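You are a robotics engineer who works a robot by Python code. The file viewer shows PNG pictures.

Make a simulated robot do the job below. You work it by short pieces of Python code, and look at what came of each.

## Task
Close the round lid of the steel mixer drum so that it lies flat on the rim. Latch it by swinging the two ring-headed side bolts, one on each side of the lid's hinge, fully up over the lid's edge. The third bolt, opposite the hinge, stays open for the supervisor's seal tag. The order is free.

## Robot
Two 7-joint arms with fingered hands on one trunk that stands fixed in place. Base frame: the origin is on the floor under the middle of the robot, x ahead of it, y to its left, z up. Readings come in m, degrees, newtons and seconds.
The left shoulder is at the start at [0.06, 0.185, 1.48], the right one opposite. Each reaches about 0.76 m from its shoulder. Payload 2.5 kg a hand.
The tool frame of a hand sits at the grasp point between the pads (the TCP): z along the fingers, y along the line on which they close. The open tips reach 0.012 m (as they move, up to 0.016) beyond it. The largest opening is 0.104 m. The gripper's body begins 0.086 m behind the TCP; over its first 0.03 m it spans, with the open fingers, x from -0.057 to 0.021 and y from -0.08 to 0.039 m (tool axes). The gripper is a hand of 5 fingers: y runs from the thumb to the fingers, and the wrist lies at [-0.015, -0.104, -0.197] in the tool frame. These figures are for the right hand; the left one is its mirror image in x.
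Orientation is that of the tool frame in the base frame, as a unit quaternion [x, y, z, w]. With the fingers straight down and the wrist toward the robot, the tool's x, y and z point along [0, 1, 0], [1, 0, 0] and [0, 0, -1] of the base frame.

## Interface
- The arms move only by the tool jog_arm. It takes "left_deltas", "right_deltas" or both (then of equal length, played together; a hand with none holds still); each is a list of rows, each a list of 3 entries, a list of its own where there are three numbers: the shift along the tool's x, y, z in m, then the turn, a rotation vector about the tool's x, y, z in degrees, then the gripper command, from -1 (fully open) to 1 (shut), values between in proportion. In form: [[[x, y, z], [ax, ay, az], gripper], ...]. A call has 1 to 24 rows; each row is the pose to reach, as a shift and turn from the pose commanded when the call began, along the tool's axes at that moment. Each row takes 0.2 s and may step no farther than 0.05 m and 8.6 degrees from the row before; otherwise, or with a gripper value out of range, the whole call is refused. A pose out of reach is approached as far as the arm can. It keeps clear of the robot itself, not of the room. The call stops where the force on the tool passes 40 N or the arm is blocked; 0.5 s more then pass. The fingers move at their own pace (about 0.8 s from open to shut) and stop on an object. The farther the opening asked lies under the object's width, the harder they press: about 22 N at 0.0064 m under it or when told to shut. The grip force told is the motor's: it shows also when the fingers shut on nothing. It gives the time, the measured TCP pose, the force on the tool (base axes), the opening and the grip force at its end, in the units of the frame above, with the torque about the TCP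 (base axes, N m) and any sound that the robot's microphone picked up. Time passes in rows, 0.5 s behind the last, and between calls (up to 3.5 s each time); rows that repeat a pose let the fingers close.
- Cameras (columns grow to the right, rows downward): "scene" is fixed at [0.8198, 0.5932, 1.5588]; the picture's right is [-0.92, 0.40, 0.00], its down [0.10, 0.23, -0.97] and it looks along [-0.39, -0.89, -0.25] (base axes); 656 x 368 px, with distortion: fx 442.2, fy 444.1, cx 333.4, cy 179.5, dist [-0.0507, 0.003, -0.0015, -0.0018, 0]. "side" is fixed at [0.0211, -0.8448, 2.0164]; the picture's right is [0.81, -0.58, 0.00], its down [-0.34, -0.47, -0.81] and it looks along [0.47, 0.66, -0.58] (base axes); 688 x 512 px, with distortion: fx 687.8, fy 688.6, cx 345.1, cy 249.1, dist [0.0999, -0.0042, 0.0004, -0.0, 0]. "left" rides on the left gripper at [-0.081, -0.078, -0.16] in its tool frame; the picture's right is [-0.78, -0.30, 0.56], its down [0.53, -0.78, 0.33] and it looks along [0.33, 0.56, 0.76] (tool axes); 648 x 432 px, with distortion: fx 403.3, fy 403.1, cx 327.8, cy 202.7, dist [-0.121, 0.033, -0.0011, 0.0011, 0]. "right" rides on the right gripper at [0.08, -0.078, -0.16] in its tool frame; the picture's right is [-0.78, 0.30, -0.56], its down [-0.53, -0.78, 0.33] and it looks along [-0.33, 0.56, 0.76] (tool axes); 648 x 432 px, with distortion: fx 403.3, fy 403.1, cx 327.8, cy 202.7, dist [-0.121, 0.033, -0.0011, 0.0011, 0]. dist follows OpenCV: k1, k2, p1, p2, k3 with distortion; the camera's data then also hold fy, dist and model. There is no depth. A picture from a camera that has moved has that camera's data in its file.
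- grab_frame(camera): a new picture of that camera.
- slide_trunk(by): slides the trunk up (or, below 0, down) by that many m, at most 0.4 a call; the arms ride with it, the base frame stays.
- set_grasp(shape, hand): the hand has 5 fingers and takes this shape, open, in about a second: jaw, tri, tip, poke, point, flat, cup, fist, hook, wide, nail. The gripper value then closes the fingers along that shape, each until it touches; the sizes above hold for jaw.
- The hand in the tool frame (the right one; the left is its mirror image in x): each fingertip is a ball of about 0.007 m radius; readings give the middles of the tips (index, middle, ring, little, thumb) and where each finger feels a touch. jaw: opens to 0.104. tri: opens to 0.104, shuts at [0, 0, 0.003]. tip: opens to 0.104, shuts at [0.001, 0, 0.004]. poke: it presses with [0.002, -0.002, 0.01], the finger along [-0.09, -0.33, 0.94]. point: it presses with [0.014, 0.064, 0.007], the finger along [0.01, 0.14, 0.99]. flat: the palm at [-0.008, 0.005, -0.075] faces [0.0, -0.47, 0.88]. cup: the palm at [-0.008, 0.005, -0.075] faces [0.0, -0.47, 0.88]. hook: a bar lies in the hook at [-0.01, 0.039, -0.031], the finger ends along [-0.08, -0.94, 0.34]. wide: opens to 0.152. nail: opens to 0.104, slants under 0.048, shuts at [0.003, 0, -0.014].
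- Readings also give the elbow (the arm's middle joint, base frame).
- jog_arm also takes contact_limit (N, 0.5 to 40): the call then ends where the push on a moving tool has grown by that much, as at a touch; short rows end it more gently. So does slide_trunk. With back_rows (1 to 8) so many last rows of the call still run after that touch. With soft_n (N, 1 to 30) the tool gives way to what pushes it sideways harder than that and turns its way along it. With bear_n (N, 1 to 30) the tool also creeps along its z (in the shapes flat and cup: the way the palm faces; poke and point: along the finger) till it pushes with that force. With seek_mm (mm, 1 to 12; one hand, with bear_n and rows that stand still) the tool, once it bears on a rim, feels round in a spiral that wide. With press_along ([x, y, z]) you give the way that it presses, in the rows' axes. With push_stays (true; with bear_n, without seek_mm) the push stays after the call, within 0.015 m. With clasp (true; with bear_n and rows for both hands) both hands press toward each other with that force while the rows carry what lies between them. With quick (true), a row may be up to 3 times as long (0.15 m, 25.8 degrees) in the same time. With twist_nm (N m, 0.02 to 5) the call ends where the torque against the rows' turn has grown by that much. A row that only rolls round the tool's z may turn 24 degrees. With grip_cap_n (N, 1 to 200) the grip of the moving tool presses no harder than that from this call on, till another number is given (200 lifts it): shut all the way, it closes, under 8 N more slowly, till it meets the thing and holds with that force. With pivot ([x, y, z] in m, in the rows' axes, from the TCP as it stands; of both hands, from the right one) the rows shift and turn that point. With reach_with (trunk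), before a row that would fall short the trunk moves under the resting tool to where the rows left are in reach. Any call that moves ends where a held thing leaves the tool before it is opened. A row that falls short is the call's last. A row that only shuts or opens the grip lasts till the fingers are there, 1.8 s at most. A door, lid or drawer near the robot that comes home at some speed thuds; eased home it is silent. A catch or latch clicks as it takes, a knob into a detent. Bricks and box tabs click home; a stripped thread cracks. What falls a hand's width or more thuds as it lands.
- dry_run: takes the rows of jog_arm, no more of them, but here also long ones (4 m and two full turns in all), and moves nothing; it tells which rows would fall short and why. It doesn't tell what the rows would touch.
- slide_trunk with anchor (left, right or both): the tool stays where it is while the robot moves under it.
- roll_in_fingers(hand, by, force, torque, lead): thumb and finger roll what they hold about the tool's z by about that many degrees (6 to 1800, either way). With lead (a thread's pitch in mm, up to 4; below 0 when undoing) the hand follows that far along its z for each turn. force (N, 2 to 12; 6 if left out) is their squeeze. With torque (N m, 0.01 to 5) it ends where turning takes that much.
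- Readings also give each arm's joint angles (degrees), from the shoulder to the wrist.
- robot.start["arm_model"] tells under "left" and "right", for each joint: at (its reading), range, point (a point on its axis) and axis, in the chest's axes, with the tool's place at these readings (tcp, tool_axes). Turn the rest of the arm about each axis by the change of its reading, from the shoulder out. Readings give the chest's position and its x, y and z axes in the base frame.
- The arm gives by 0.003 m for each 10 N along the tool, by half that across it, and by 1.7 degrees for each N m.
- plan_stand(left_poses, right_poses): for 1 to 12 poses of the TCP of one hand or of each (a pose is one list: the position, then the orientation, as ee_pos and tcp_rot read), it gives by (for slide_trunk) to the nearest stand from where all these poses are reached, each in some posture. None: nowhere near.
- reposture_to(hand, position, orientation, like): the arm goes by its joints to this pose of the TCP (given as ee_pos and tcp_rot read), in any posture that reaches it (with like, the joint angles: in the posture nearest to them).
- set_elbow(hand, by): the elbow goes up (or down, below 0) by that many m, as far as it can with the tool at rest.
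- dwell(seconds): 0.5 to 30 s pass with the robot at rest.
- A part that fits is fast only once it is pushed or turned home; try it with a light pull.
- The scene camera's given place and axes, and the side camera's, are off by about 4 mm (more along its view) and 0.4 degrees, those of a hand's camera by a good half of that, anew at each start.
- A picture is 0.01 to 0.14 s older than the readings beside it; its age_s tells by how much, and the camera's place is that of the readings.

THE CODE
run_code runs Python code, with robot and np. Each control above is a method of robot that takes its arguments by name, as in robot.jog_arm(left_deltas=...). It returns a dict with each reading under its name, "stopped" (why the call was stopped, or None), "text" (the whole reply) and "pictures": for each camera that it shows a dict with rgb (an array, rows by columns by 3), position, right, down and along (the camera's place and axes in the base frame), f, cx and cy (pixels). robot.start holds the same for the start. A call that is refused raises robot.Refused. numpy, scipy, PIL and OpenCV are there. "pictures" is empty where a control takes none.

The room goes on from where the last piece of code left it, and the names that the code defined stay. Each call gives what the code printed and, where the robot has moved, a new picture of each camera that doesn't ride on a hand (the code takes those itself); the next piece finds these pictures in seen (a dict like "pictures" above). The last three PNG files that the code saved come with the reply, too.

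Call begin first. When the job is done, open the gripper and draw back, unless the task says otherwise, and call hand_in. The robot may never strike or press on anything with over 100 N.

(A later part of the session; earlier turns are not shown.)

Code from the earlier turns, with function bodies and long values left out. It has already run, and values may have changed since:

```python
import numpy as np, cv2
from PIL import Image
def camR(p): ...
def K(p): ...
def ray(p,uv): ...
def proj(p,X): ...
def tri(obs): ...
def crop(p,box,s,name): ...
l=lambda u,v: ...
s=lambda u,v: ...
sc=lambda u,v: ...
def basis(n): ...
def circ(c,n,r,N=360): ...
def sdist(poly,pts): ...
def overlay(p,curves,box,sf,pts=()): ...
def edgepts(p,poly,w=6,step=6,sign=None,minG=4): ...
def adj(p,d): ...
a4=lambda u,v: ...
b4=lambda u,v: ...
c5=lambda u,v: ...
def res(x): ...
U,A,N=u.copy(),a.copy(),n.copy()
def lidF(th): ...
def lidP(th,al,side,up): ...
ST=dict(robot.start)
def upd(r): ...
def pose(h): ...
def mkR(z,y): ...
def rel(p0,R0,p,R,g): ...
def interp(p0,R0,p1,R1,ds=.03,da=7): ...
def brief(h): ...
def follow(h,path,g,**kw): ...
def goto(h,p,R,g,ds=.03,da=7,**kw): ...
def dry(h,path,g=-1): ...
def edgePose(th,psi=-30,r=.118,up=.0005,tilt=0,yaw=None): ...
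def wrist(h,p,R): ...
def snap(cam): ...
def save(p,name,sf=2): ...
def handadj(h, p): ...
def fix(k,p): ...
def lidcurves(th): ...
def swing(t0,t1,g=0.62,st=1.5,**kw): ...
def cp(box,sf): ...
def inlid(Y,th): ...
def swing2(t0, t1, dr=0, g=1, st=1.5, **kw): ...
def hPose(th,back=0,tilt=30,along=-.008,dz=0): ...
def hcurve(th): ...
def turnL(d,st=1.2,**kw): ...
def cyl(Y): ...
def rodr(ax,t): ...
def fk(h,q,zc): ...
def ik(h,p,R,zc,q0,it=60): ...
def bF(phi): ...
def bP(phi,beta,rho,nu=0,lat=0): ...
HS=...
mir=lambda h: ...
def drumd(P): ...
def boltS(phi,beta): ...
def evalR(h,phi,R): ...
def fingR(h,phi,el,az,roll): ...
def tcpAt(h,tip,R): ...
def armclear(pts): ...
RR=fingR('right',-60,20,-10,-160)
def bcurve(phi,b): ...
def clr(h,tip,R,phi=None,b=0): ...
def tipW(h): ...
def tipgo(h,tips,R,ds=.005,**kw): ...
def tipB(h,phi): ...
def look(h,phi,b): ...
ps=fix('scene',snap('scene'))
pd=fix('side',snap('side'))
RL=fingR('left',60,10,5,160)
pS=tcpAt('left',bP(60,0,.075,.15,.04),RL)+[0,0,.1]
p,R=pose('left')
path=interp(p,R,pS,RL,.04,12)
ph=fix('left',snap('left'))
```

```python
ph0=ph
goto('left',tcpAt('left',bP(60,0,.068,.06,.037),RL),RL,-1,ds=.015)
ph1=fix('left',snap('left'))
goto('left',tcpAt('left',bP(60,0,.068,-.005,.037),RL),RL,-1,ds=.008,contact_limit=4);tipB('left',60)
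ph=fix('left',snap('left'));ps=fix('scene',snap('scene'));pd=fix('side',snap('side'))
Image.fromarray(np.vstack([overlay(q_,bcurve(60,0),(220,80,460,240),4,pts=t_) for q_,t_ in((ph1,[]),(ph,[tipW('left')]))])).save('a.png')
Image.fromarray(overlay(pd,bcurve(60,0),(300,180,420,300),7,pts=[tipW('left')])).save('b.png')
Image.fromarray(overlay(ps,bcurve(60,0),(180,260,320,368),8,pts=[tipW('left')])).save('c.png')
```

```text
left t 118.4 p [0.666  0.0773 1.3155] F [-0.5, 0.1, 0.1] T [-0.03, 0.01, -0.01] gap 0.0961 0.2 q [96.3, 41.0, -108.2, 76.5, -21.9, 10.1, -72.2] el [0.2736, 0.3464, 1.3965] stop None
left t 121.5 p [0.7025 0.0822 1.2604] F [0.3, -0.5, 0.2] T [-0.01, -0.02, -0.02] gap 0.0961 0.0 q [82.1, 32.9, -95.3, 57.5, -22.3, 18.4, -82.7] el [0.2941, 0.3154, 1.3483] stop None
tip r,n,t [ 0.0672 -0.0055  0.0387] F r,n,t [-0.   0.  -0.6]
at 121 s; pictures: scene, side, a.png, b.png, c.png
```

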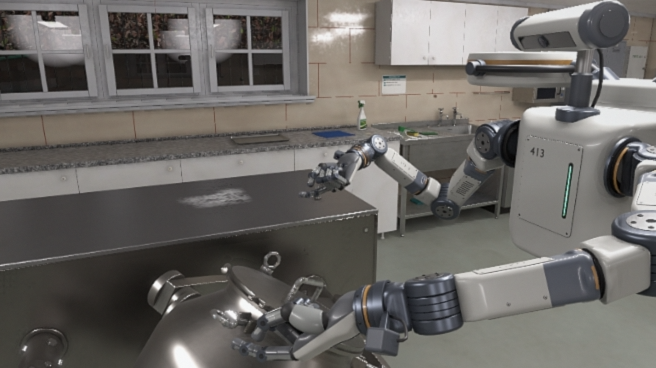

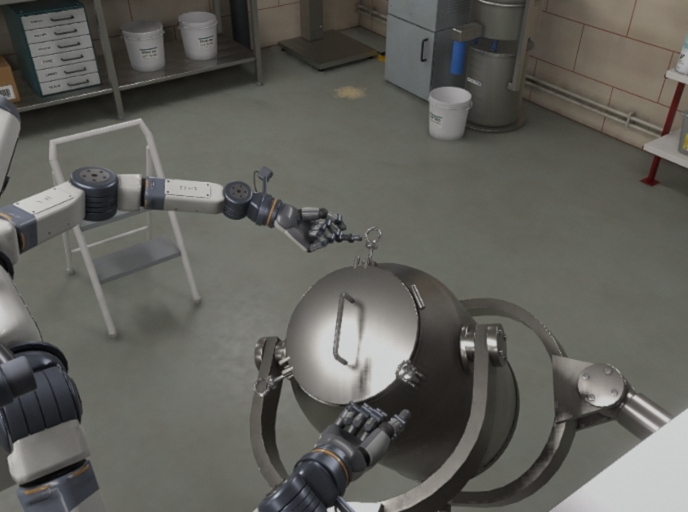

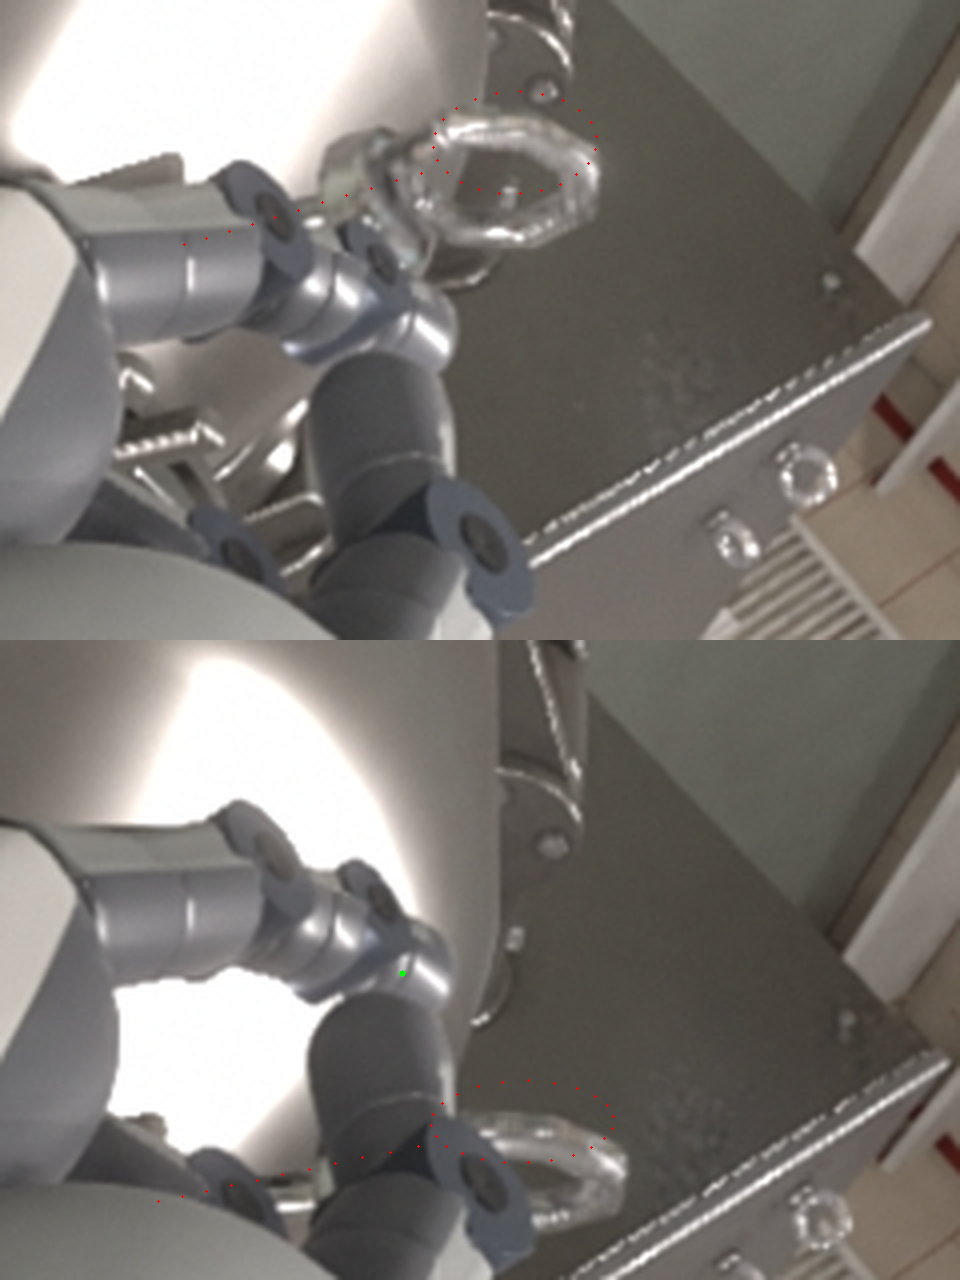

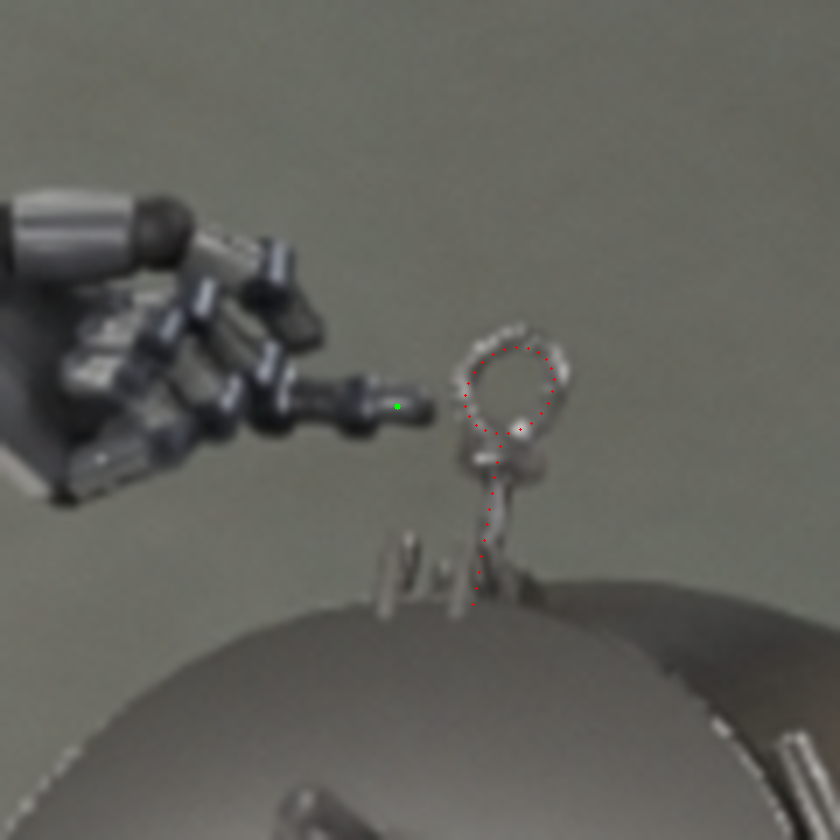

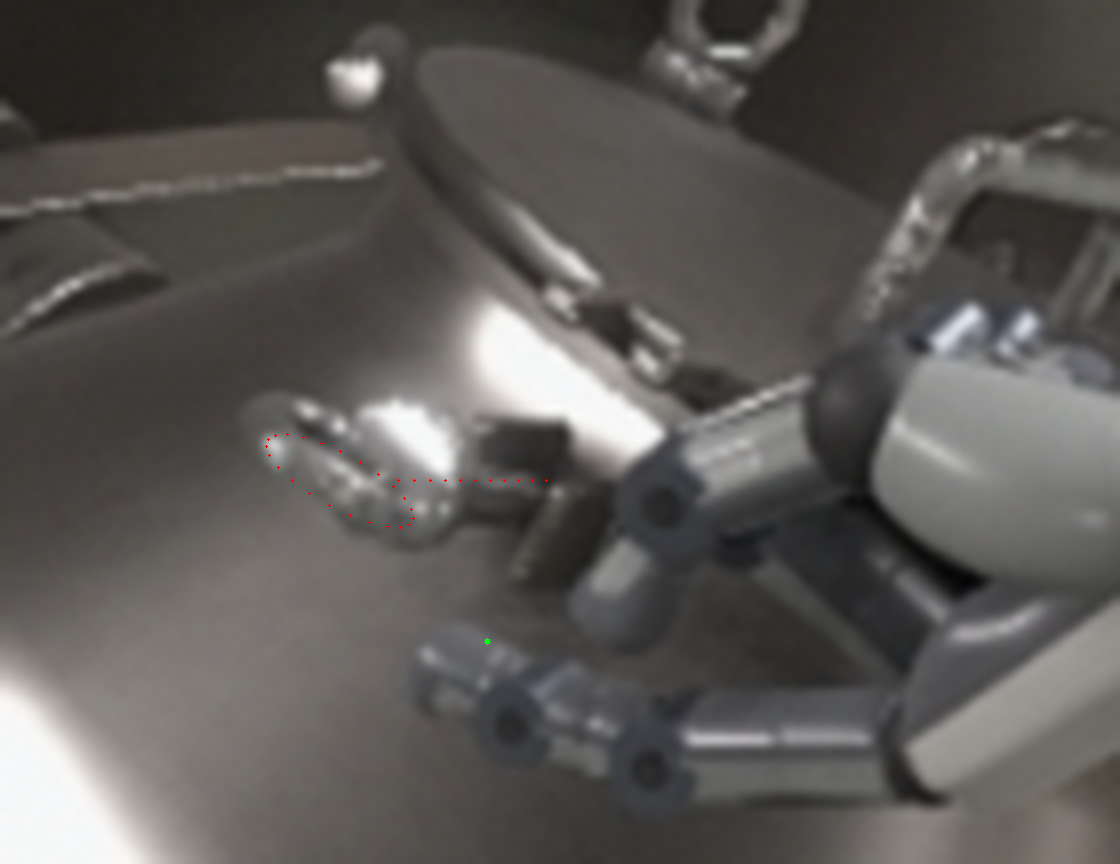

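```python
f4=cp((220,80),4)
Y,e_=tri([(ph0,l(672,72)),(ph1,f4(503,180)),(ph,f4(533,530))]);r_,t_=bF(60);v=Y-bP(60,0,.068);print(v@r_,v@N,v@t_,e_)
OFF=.005*N+.001*t_+.001*r_
tipgo('left',[OFF+bP(60,0,.068,-.017,.033),OFF+bP(60,0,.068,-.017,.002)],RL,contact_limit=4);tipB('left',60)
if not ST['stopped']:
    tipgo('left',[OFF+bP(60,b,.068,-.012,.002) for b in range(0,36,5)],RL,ds=.004,contact_limit=8);tipB('left',60)
look('left',60,35)
Image.fromarray(overlay(fix('side',snap('side')),bcurve(60,35),(300,180,420,300),7,pts=[tipW('left')])).save('c.png')
```

```text
-0.00037700947763140907 0.008191118679839517 0.0008280728922412612 [array([ 1. , -0.3]), array([2.1, 0.3]), array([-3.6,  0. ])]
left t 123.8 p [0.724  0.0553 1.2681] F [0.4, 0.1, 0.5] T [-0.03, 0.0, -0.01] gap 0.0961 0.1 q [82.8, 24.3, -95.2, 46.7, -22.5, 20.5, -81.4] el [0.315, 0.2783, 1.3483] stop None
tip r,n,t [ 0.0691 -0.0097  0.0039] F r,n,t [ 0.6  0.2 -0.3]
left t 127.3 p [0.6965 0.0506 1.302 ] F [1.3, 1.9, -0.8] T [0.02, -0.05, 0.0] gap 0.0961 0.1 q [91.5, 31.5, -104.1, 63.9, -23.9, 12.7, -71.4] el [0.2981, 0.3112, 1.3827] stop None
   > left_touch: [[-0.0083, 0.0578, -0.0153], -, -, -, -]
tip r,n,t [0.0657 0.0341 0.004 ] F r,n,t [ 1.5 -1.6  1.1]
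at 127 s; pictures: scene, side, a.png, b.png, c.png
```

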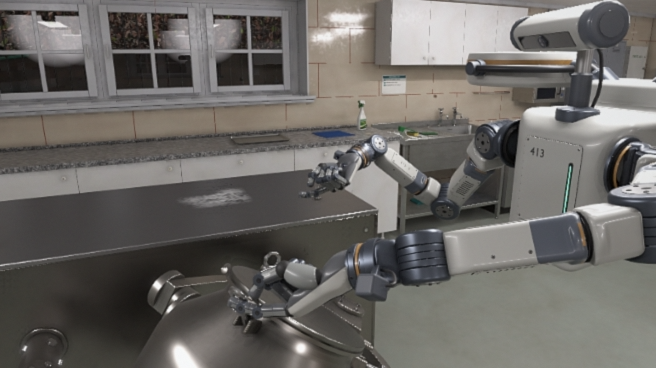

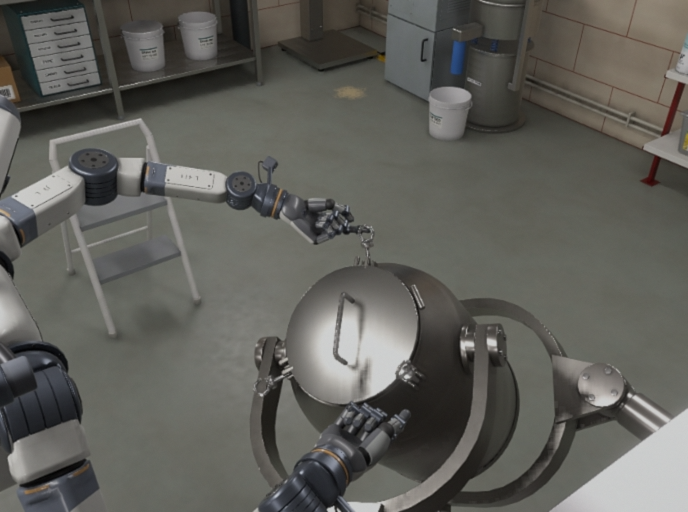

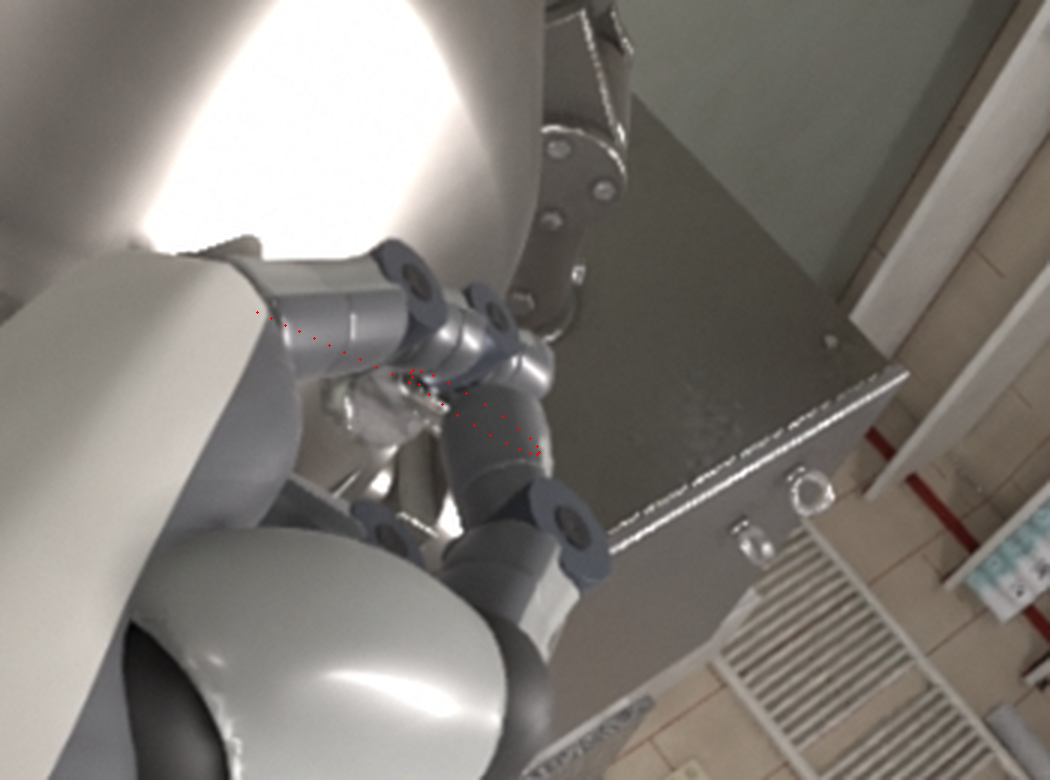

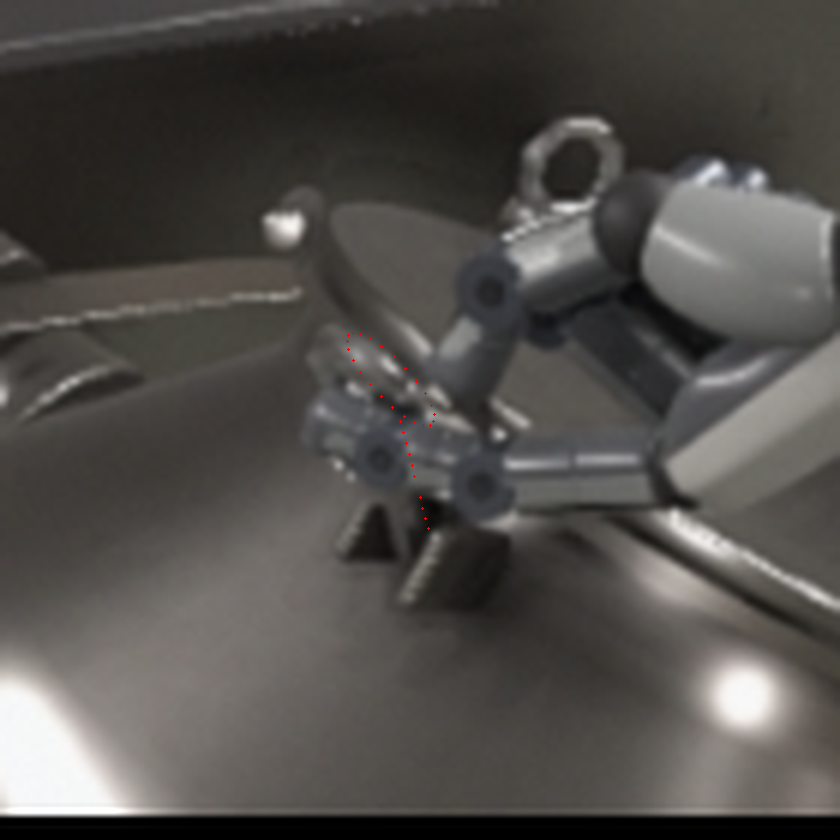

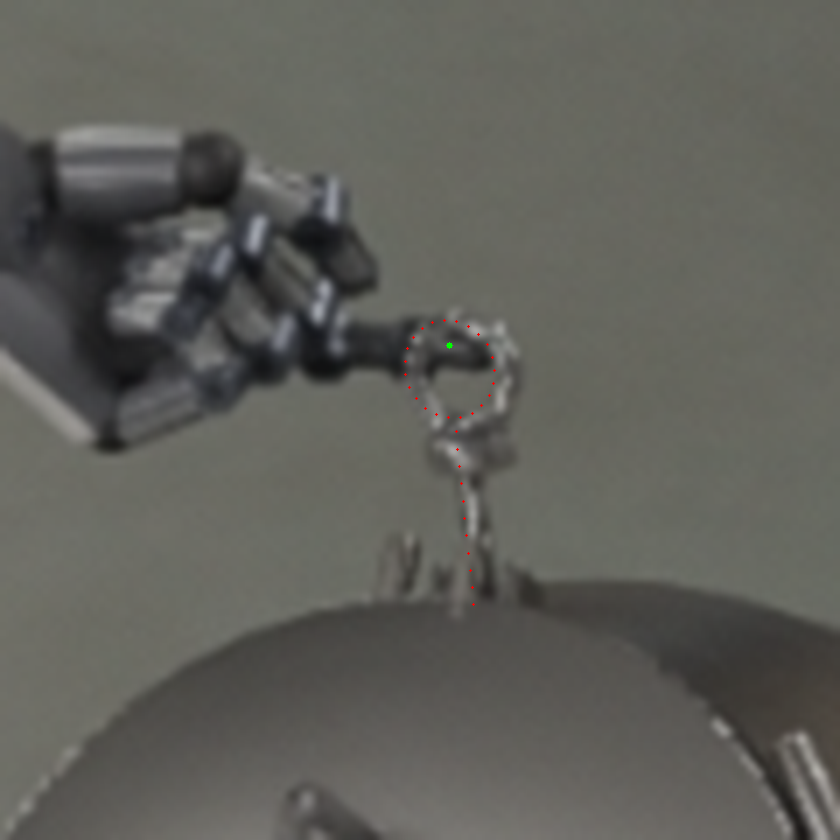

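```python
OFF=.004*N+.001*t_
tipgo('left',[OFF+bP(60,b,.067,-.012,.002) for b in range(40,66,5)],RL,ds=.004,contact_limit=8);tipB('left',60)
if not ST['stopped']:
    tipgo('left',[OFF+bP(60,b,.066,-.011,.002) for b in range(68,84,3)],RL,ds=.003,contact_limit=8);tipB('left',60)
look('left',60,90)
Image.fromarray(overlay(fix('side',snap('side')),bcurve(60,90),(300,180,420,300),7,pts=[tipW('left')])).save('c.png')
```

```text
left t 130.3 p [0.6646 0.0305 1.3096] F [1.3, 1.3, 0.3] T [0.11, -0.09, -0.01] gap 0.0961 0.0 q [99.0, 34.1, -113.4, 77.6, -23.5, 2.8, -65.6] el [0.2926, 0.3217, 1.4085] stop None
   > left_touch: [[-0.006, 0.0613, -0.0148], -, -, -, -]
tip r,n,t [0.0384 0.059  0.0019] F r,n,t [ 1.7 -0.6  0.3]
left t 133.2 p [0.6478 0.0184 1.3084] F [-0.6, -0.1, -0.2] T [0.02, 0.05, 0.01] gap 0.0961 0.1 q [101.5, 34.6, -116.8, 83.5, -22.4, -2.1, -64.2] el [0.2905, 0.3232, 1.4162] stop None
   > heard: click
tip r,n,t [0.0189 0.0702 0.0007] F r,n,t [-0.5  0.2  0.3]
at 133 s; pictures: scene, side, a.png, b.png, c.png
```

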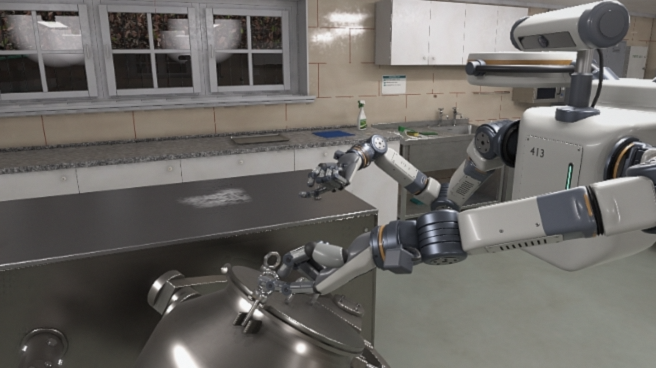

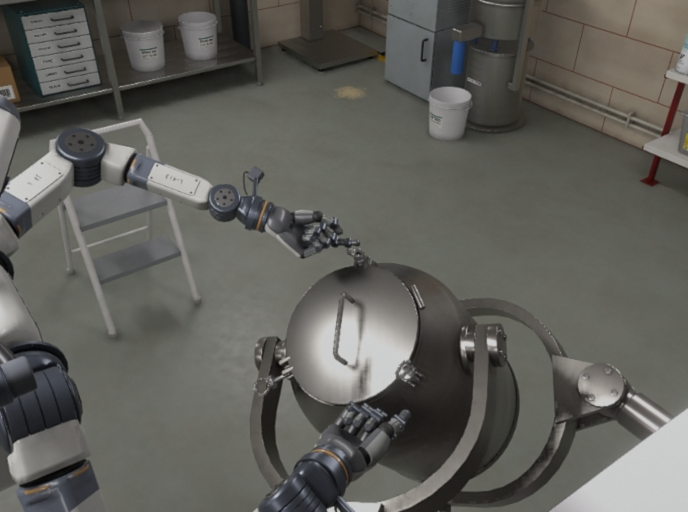

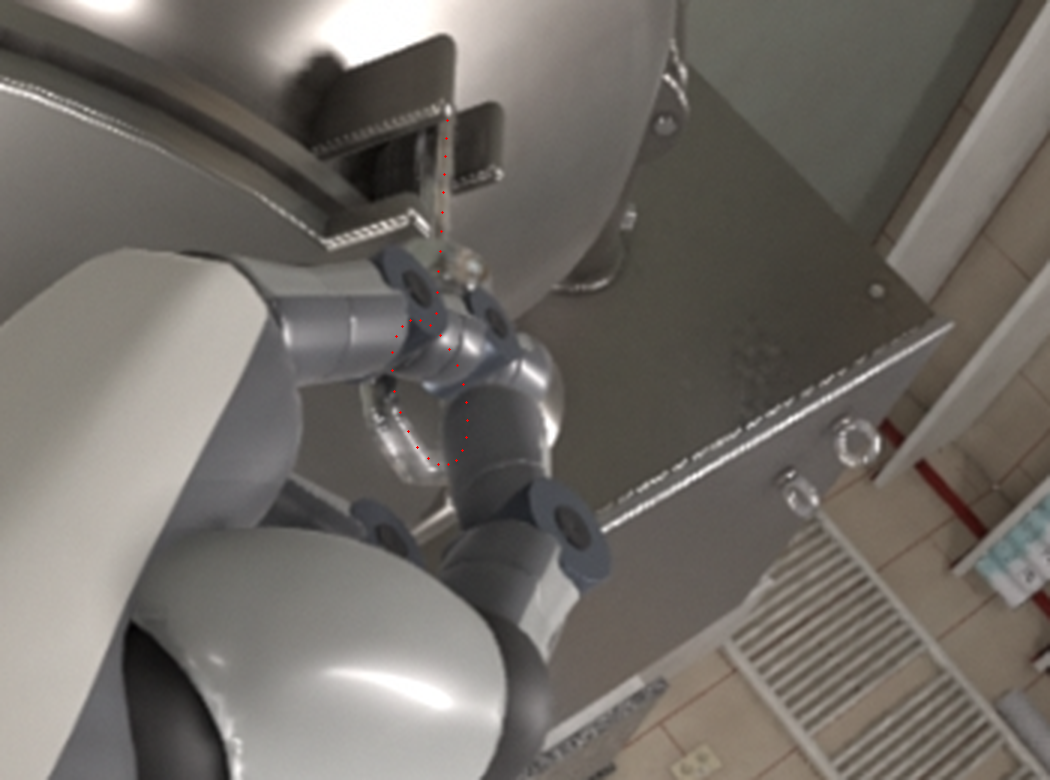

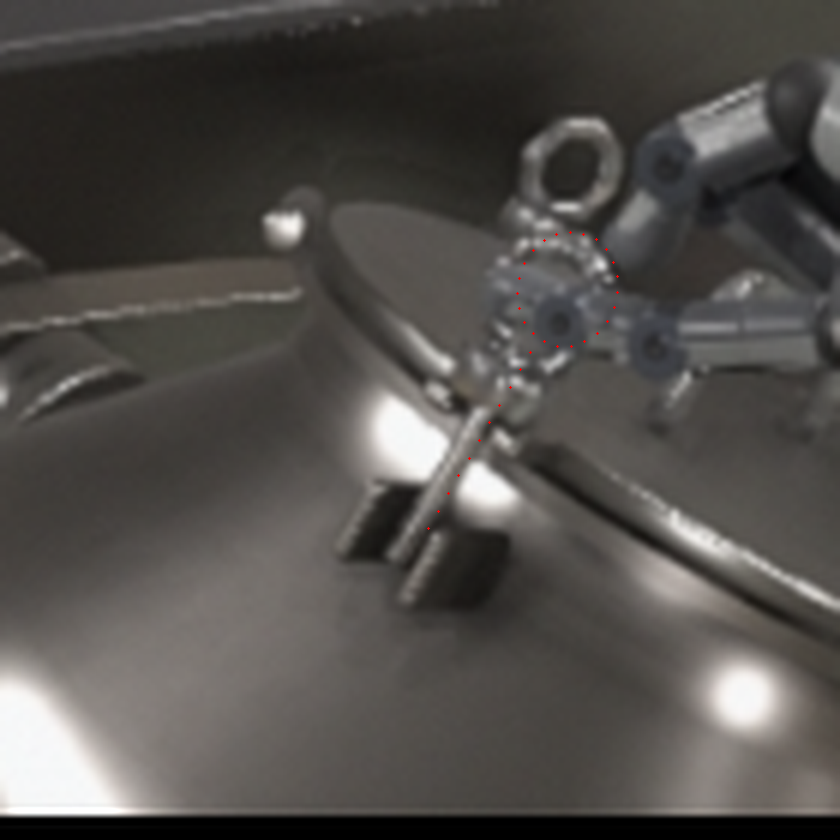

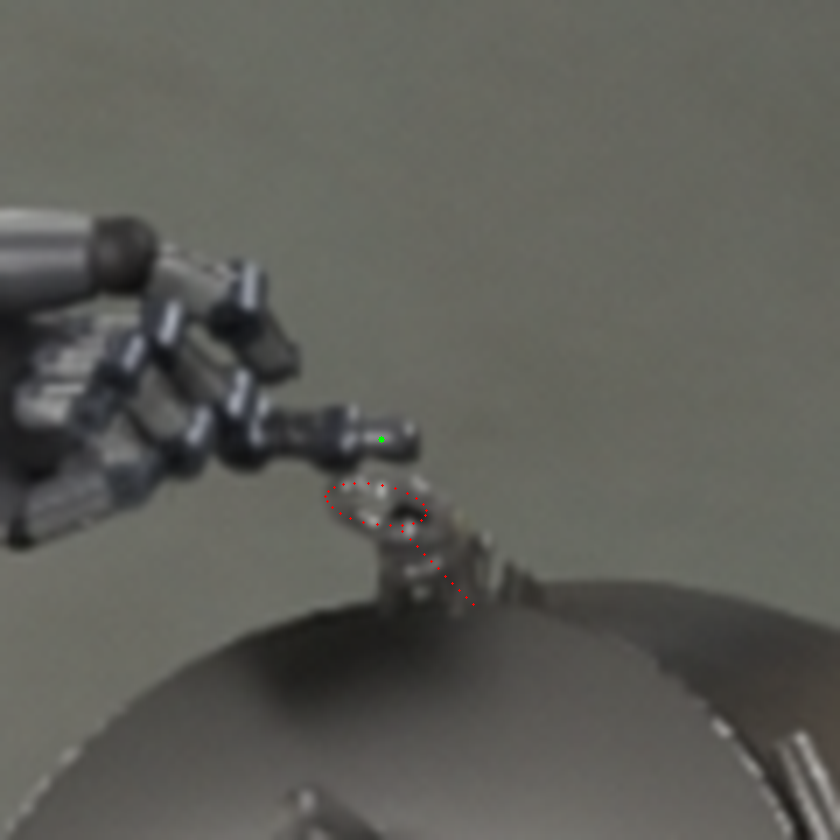

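```python
for rr in(.014,.011,.008,.005,.002,-.001):
    tipgo('left',[OFF+bP(60,90,.066,-rr,.002)],RL,ds=.0015,contact_limit=5);tipB('left',60)
    if ST['stopped'] or np.array(ST['left_wrist_force'])@bF(60)[0]>3.5: break
tipgo('left',[OFF+bP(60,90,.066,-.03,.004),OFF+bP(60,90,.085,-.05,.06)],RL,ds=.008);tipB('left',60)
phL=fix('left',snap('left'));ps=fix('scene',snap('scene'));pd=fix('side',snap('side'))
save(phL,'a.png');crop(ps,(190,230,400,368),6,'b.png');crop(pd,(240,220,470,430),5,'c.png')
```

```text
left t 134.3 p [0.6424 0.018  1.3063] F [0.4, -0.2, -0.2] T [0.0, -0.01, 0.01] gap 0.0001 0.0 q [101.8, 34.8, -117.5, 85.2, -22.3, -3.5, -64.2] el [0.2863, 0.3267, 1.4183] stop None
tip r,n,t [0.0145 0.0714 0.0041] F r,n,t [ 0.  -0.4 -0.3]
left t 135.3 p [0.6416 0.0145 1.3037] F [0.3, 0.5, 0.5] T [-0.02, 0.03, 0.05] gap 0.0001 0.0 q [101.4, 34.6, -117.4, 85.1, -22.8, -3.5, -64.5] el [0.2892, 0.3241, 1.4168] stop None
tip r,n,t [0.0109 0.07   0.0023] F r,n,t [0.7 0.2 0.1]
left t 136.2 p [0.6386 0.014  1.3012] F [1.0, 1.3, 0.6] T [0.09, -0.09, -0.02] gap 0.0001 0.0 q [102.4, 34.3, -118.9, 86.4, -22.1, -5.5, -64.2] el [0.2906, 0.3198, 1.4214] stop None
   > left_touch: [[-0.0088, 0.0632, -0.0149], -, -, -, -]
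tip r,n,t [0.009  0.0683 0.0044] F r,n,t [ 1.7 -0.2  0.4]
left t 137.0 p [0.6388 0.0122 1.3023] F [2.0, 3.7, 1.7] T [0.3, -0.17, 0.06] gap 0.0961 0.1 q [102.9, 33.9, -119.4, 86.5, -21.8, -5.7, -64.0] el [0.288, 0.3197, 1.4217] stop None
   > left_touch: [[-0.0098, 0.0651, -0.0141], -, -, -, -]
tip r,n,t [0.0094 0.0703 0.0025] F r,n,t [ 4.3 -0.1  1.4]
left t 139.6 p [0.6233 0.0793 1.3212] F [0.7, -0.3, 0.0] T [-0.02, -0.01, 0.01] gap 0.0961 0.0 q [103.4, 47.9, -115.3, 91.3, -25.3, 3.7, -65.7] el [0.2495, 0.3734, 1.4166] stop None
tip r,n,t [0.0463 0.0901 0.0579] F r,n,t [ 0.3 -0.4 -0.6]
at 140 s; pictures: scene, side, a.png, b.png, c.png
```

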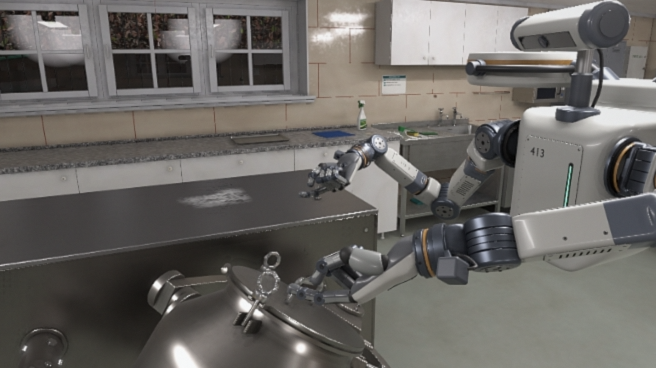

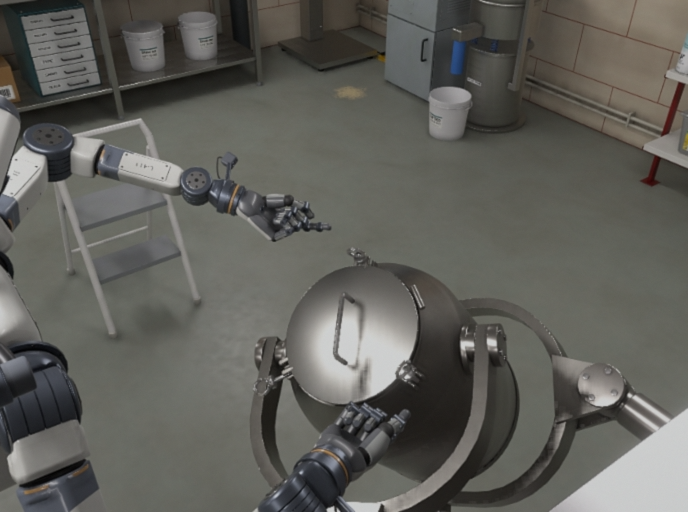

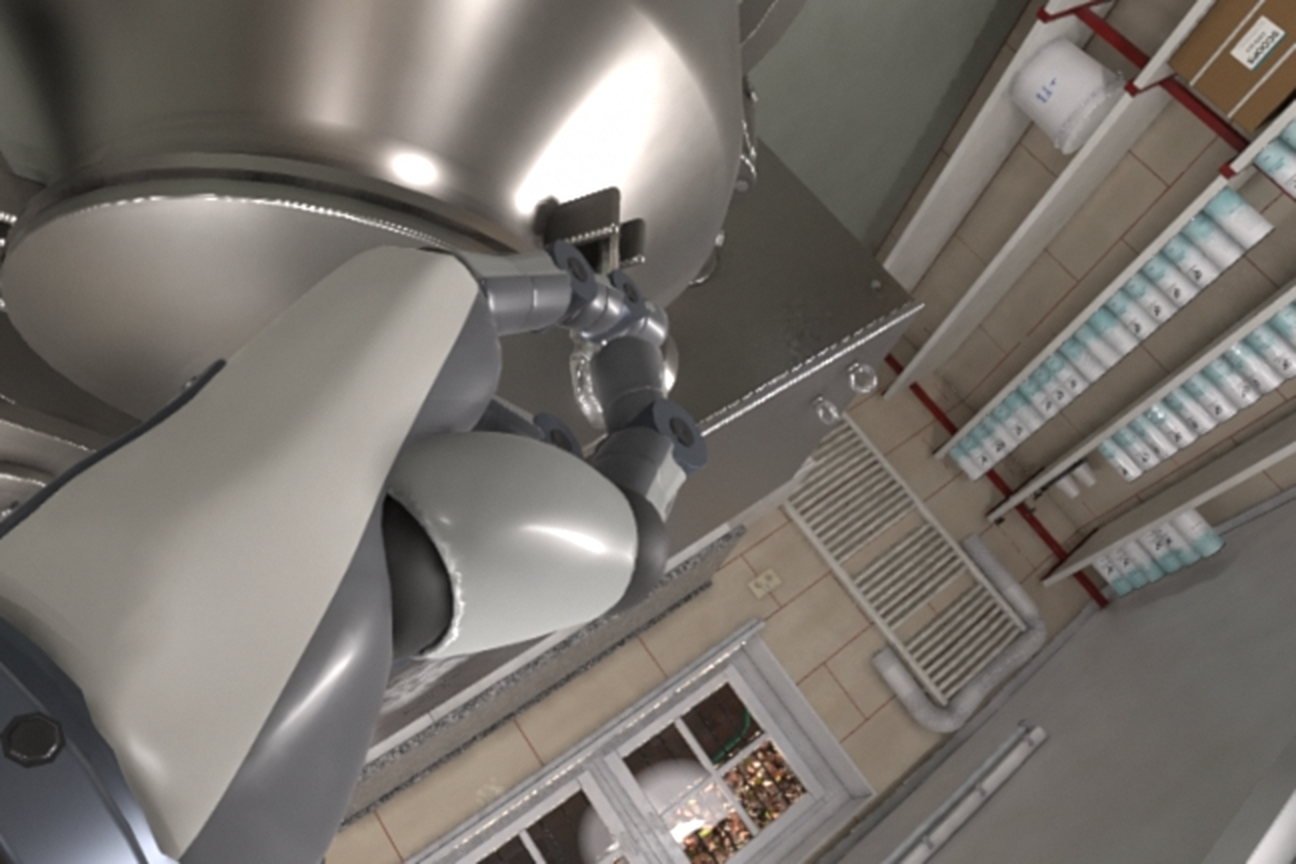

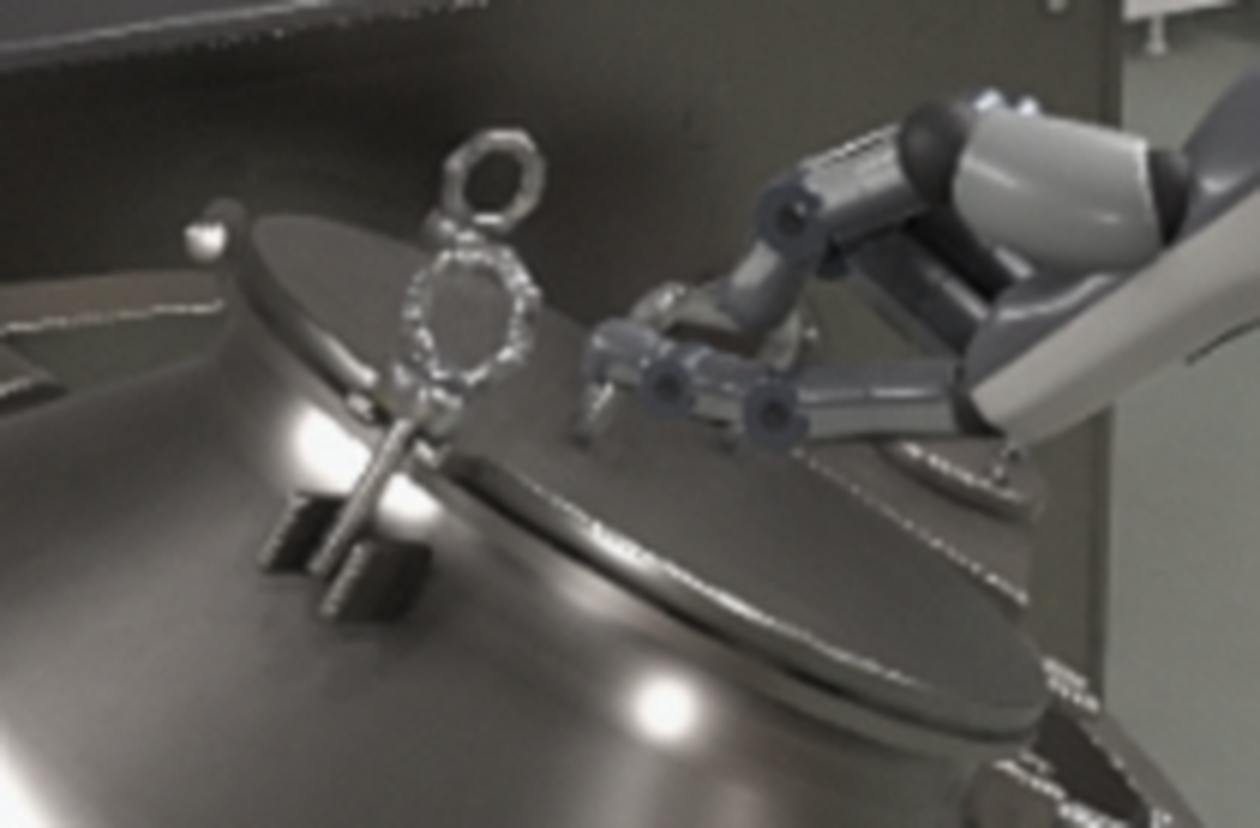

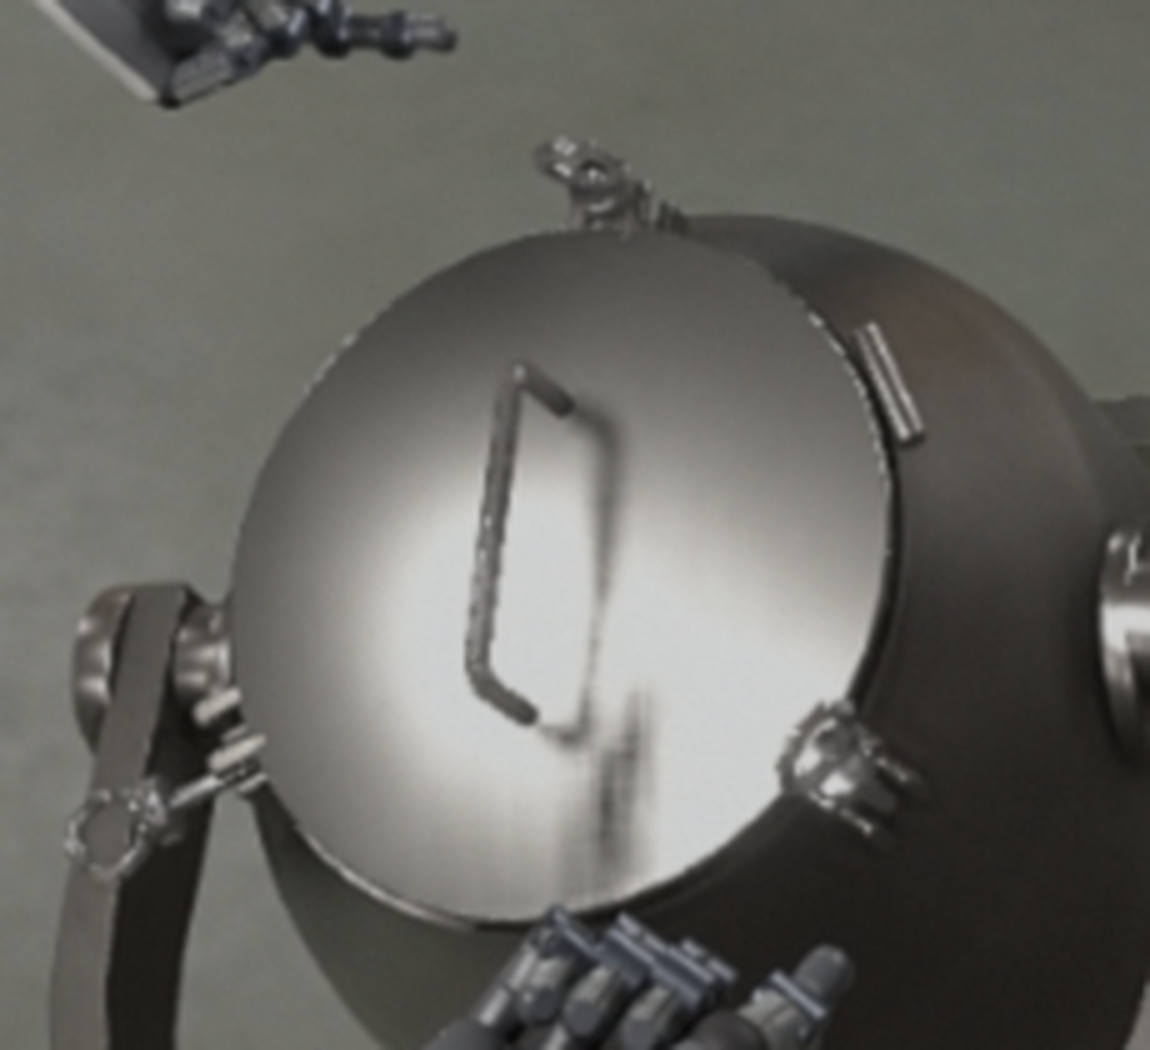

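```python
tL=bP(60,90,.11,.0,.09);tR=bP(-60,90,.11,.0,-.09)
print(clr('left',tL,RL),clr('right',tR,RR))
goto('left',tcpAt('left',tL,RL),RL,-1,ds=.012)
phL=fix('left',snap('left'))
goto('left',[.52,.2,1.43],RL,-1,ds=.025)
goto('right',tcpAt('right',tR,RR),RR,-1,ds=.015)
phR=fix('right',snap('right'))
for nm,q_,phi in(('a.png',phL,60),('b.png',phR,-60)):
    c_=proj(q_,bP(phi,90,.035))[0].astype(int);crop(q_,(c_[0]-100,c_[1]-80,c_[0]+100,c_[1]+80),6,nm);print(c_)
save(phR,'c.png')
```

```text
(np.float64(0.097), 0) (np.float64(0.106), 0)
left t 140.9 p [0.5665 0.0767 1.305 ] F [-0.1, -0.1, -0.2] T [-0.01, -0.04, 0.01] gap 0.0961 0.0 q [111.0, 53.5, -126.4, 108.6, -24.9, -8.1, -65.9] el [0.2274, 0.3905, 1.4327] stop None
left t 143.0 p [0.5208 0.1994 1.4301] F [0.4, -0.3, 0.1] T [0.0, 0.01, 0.03] gap 0.0961 0.1 q [153.3, 74.7, -145.0, 108.3, -37.0, 26.3, -49.6] el [0.1106, 0.4418, 1.4464] stop None
right t 145.6 p [ 0.4763 -0.2461  1.2063] F [-0.5, 0.3, 0.4] T [0.0, 0.01, -0.02] gap 0.0002 0.1 q [-12.2, 19.1, 20.6, 123.2, -114.4, 48.2, -23.7] el [0.0244, -0.2792, 1.1287] stop None
[373 136]
[248 151]
at 146 s; pictures: scene, side, a.png, b.png, c.png
```

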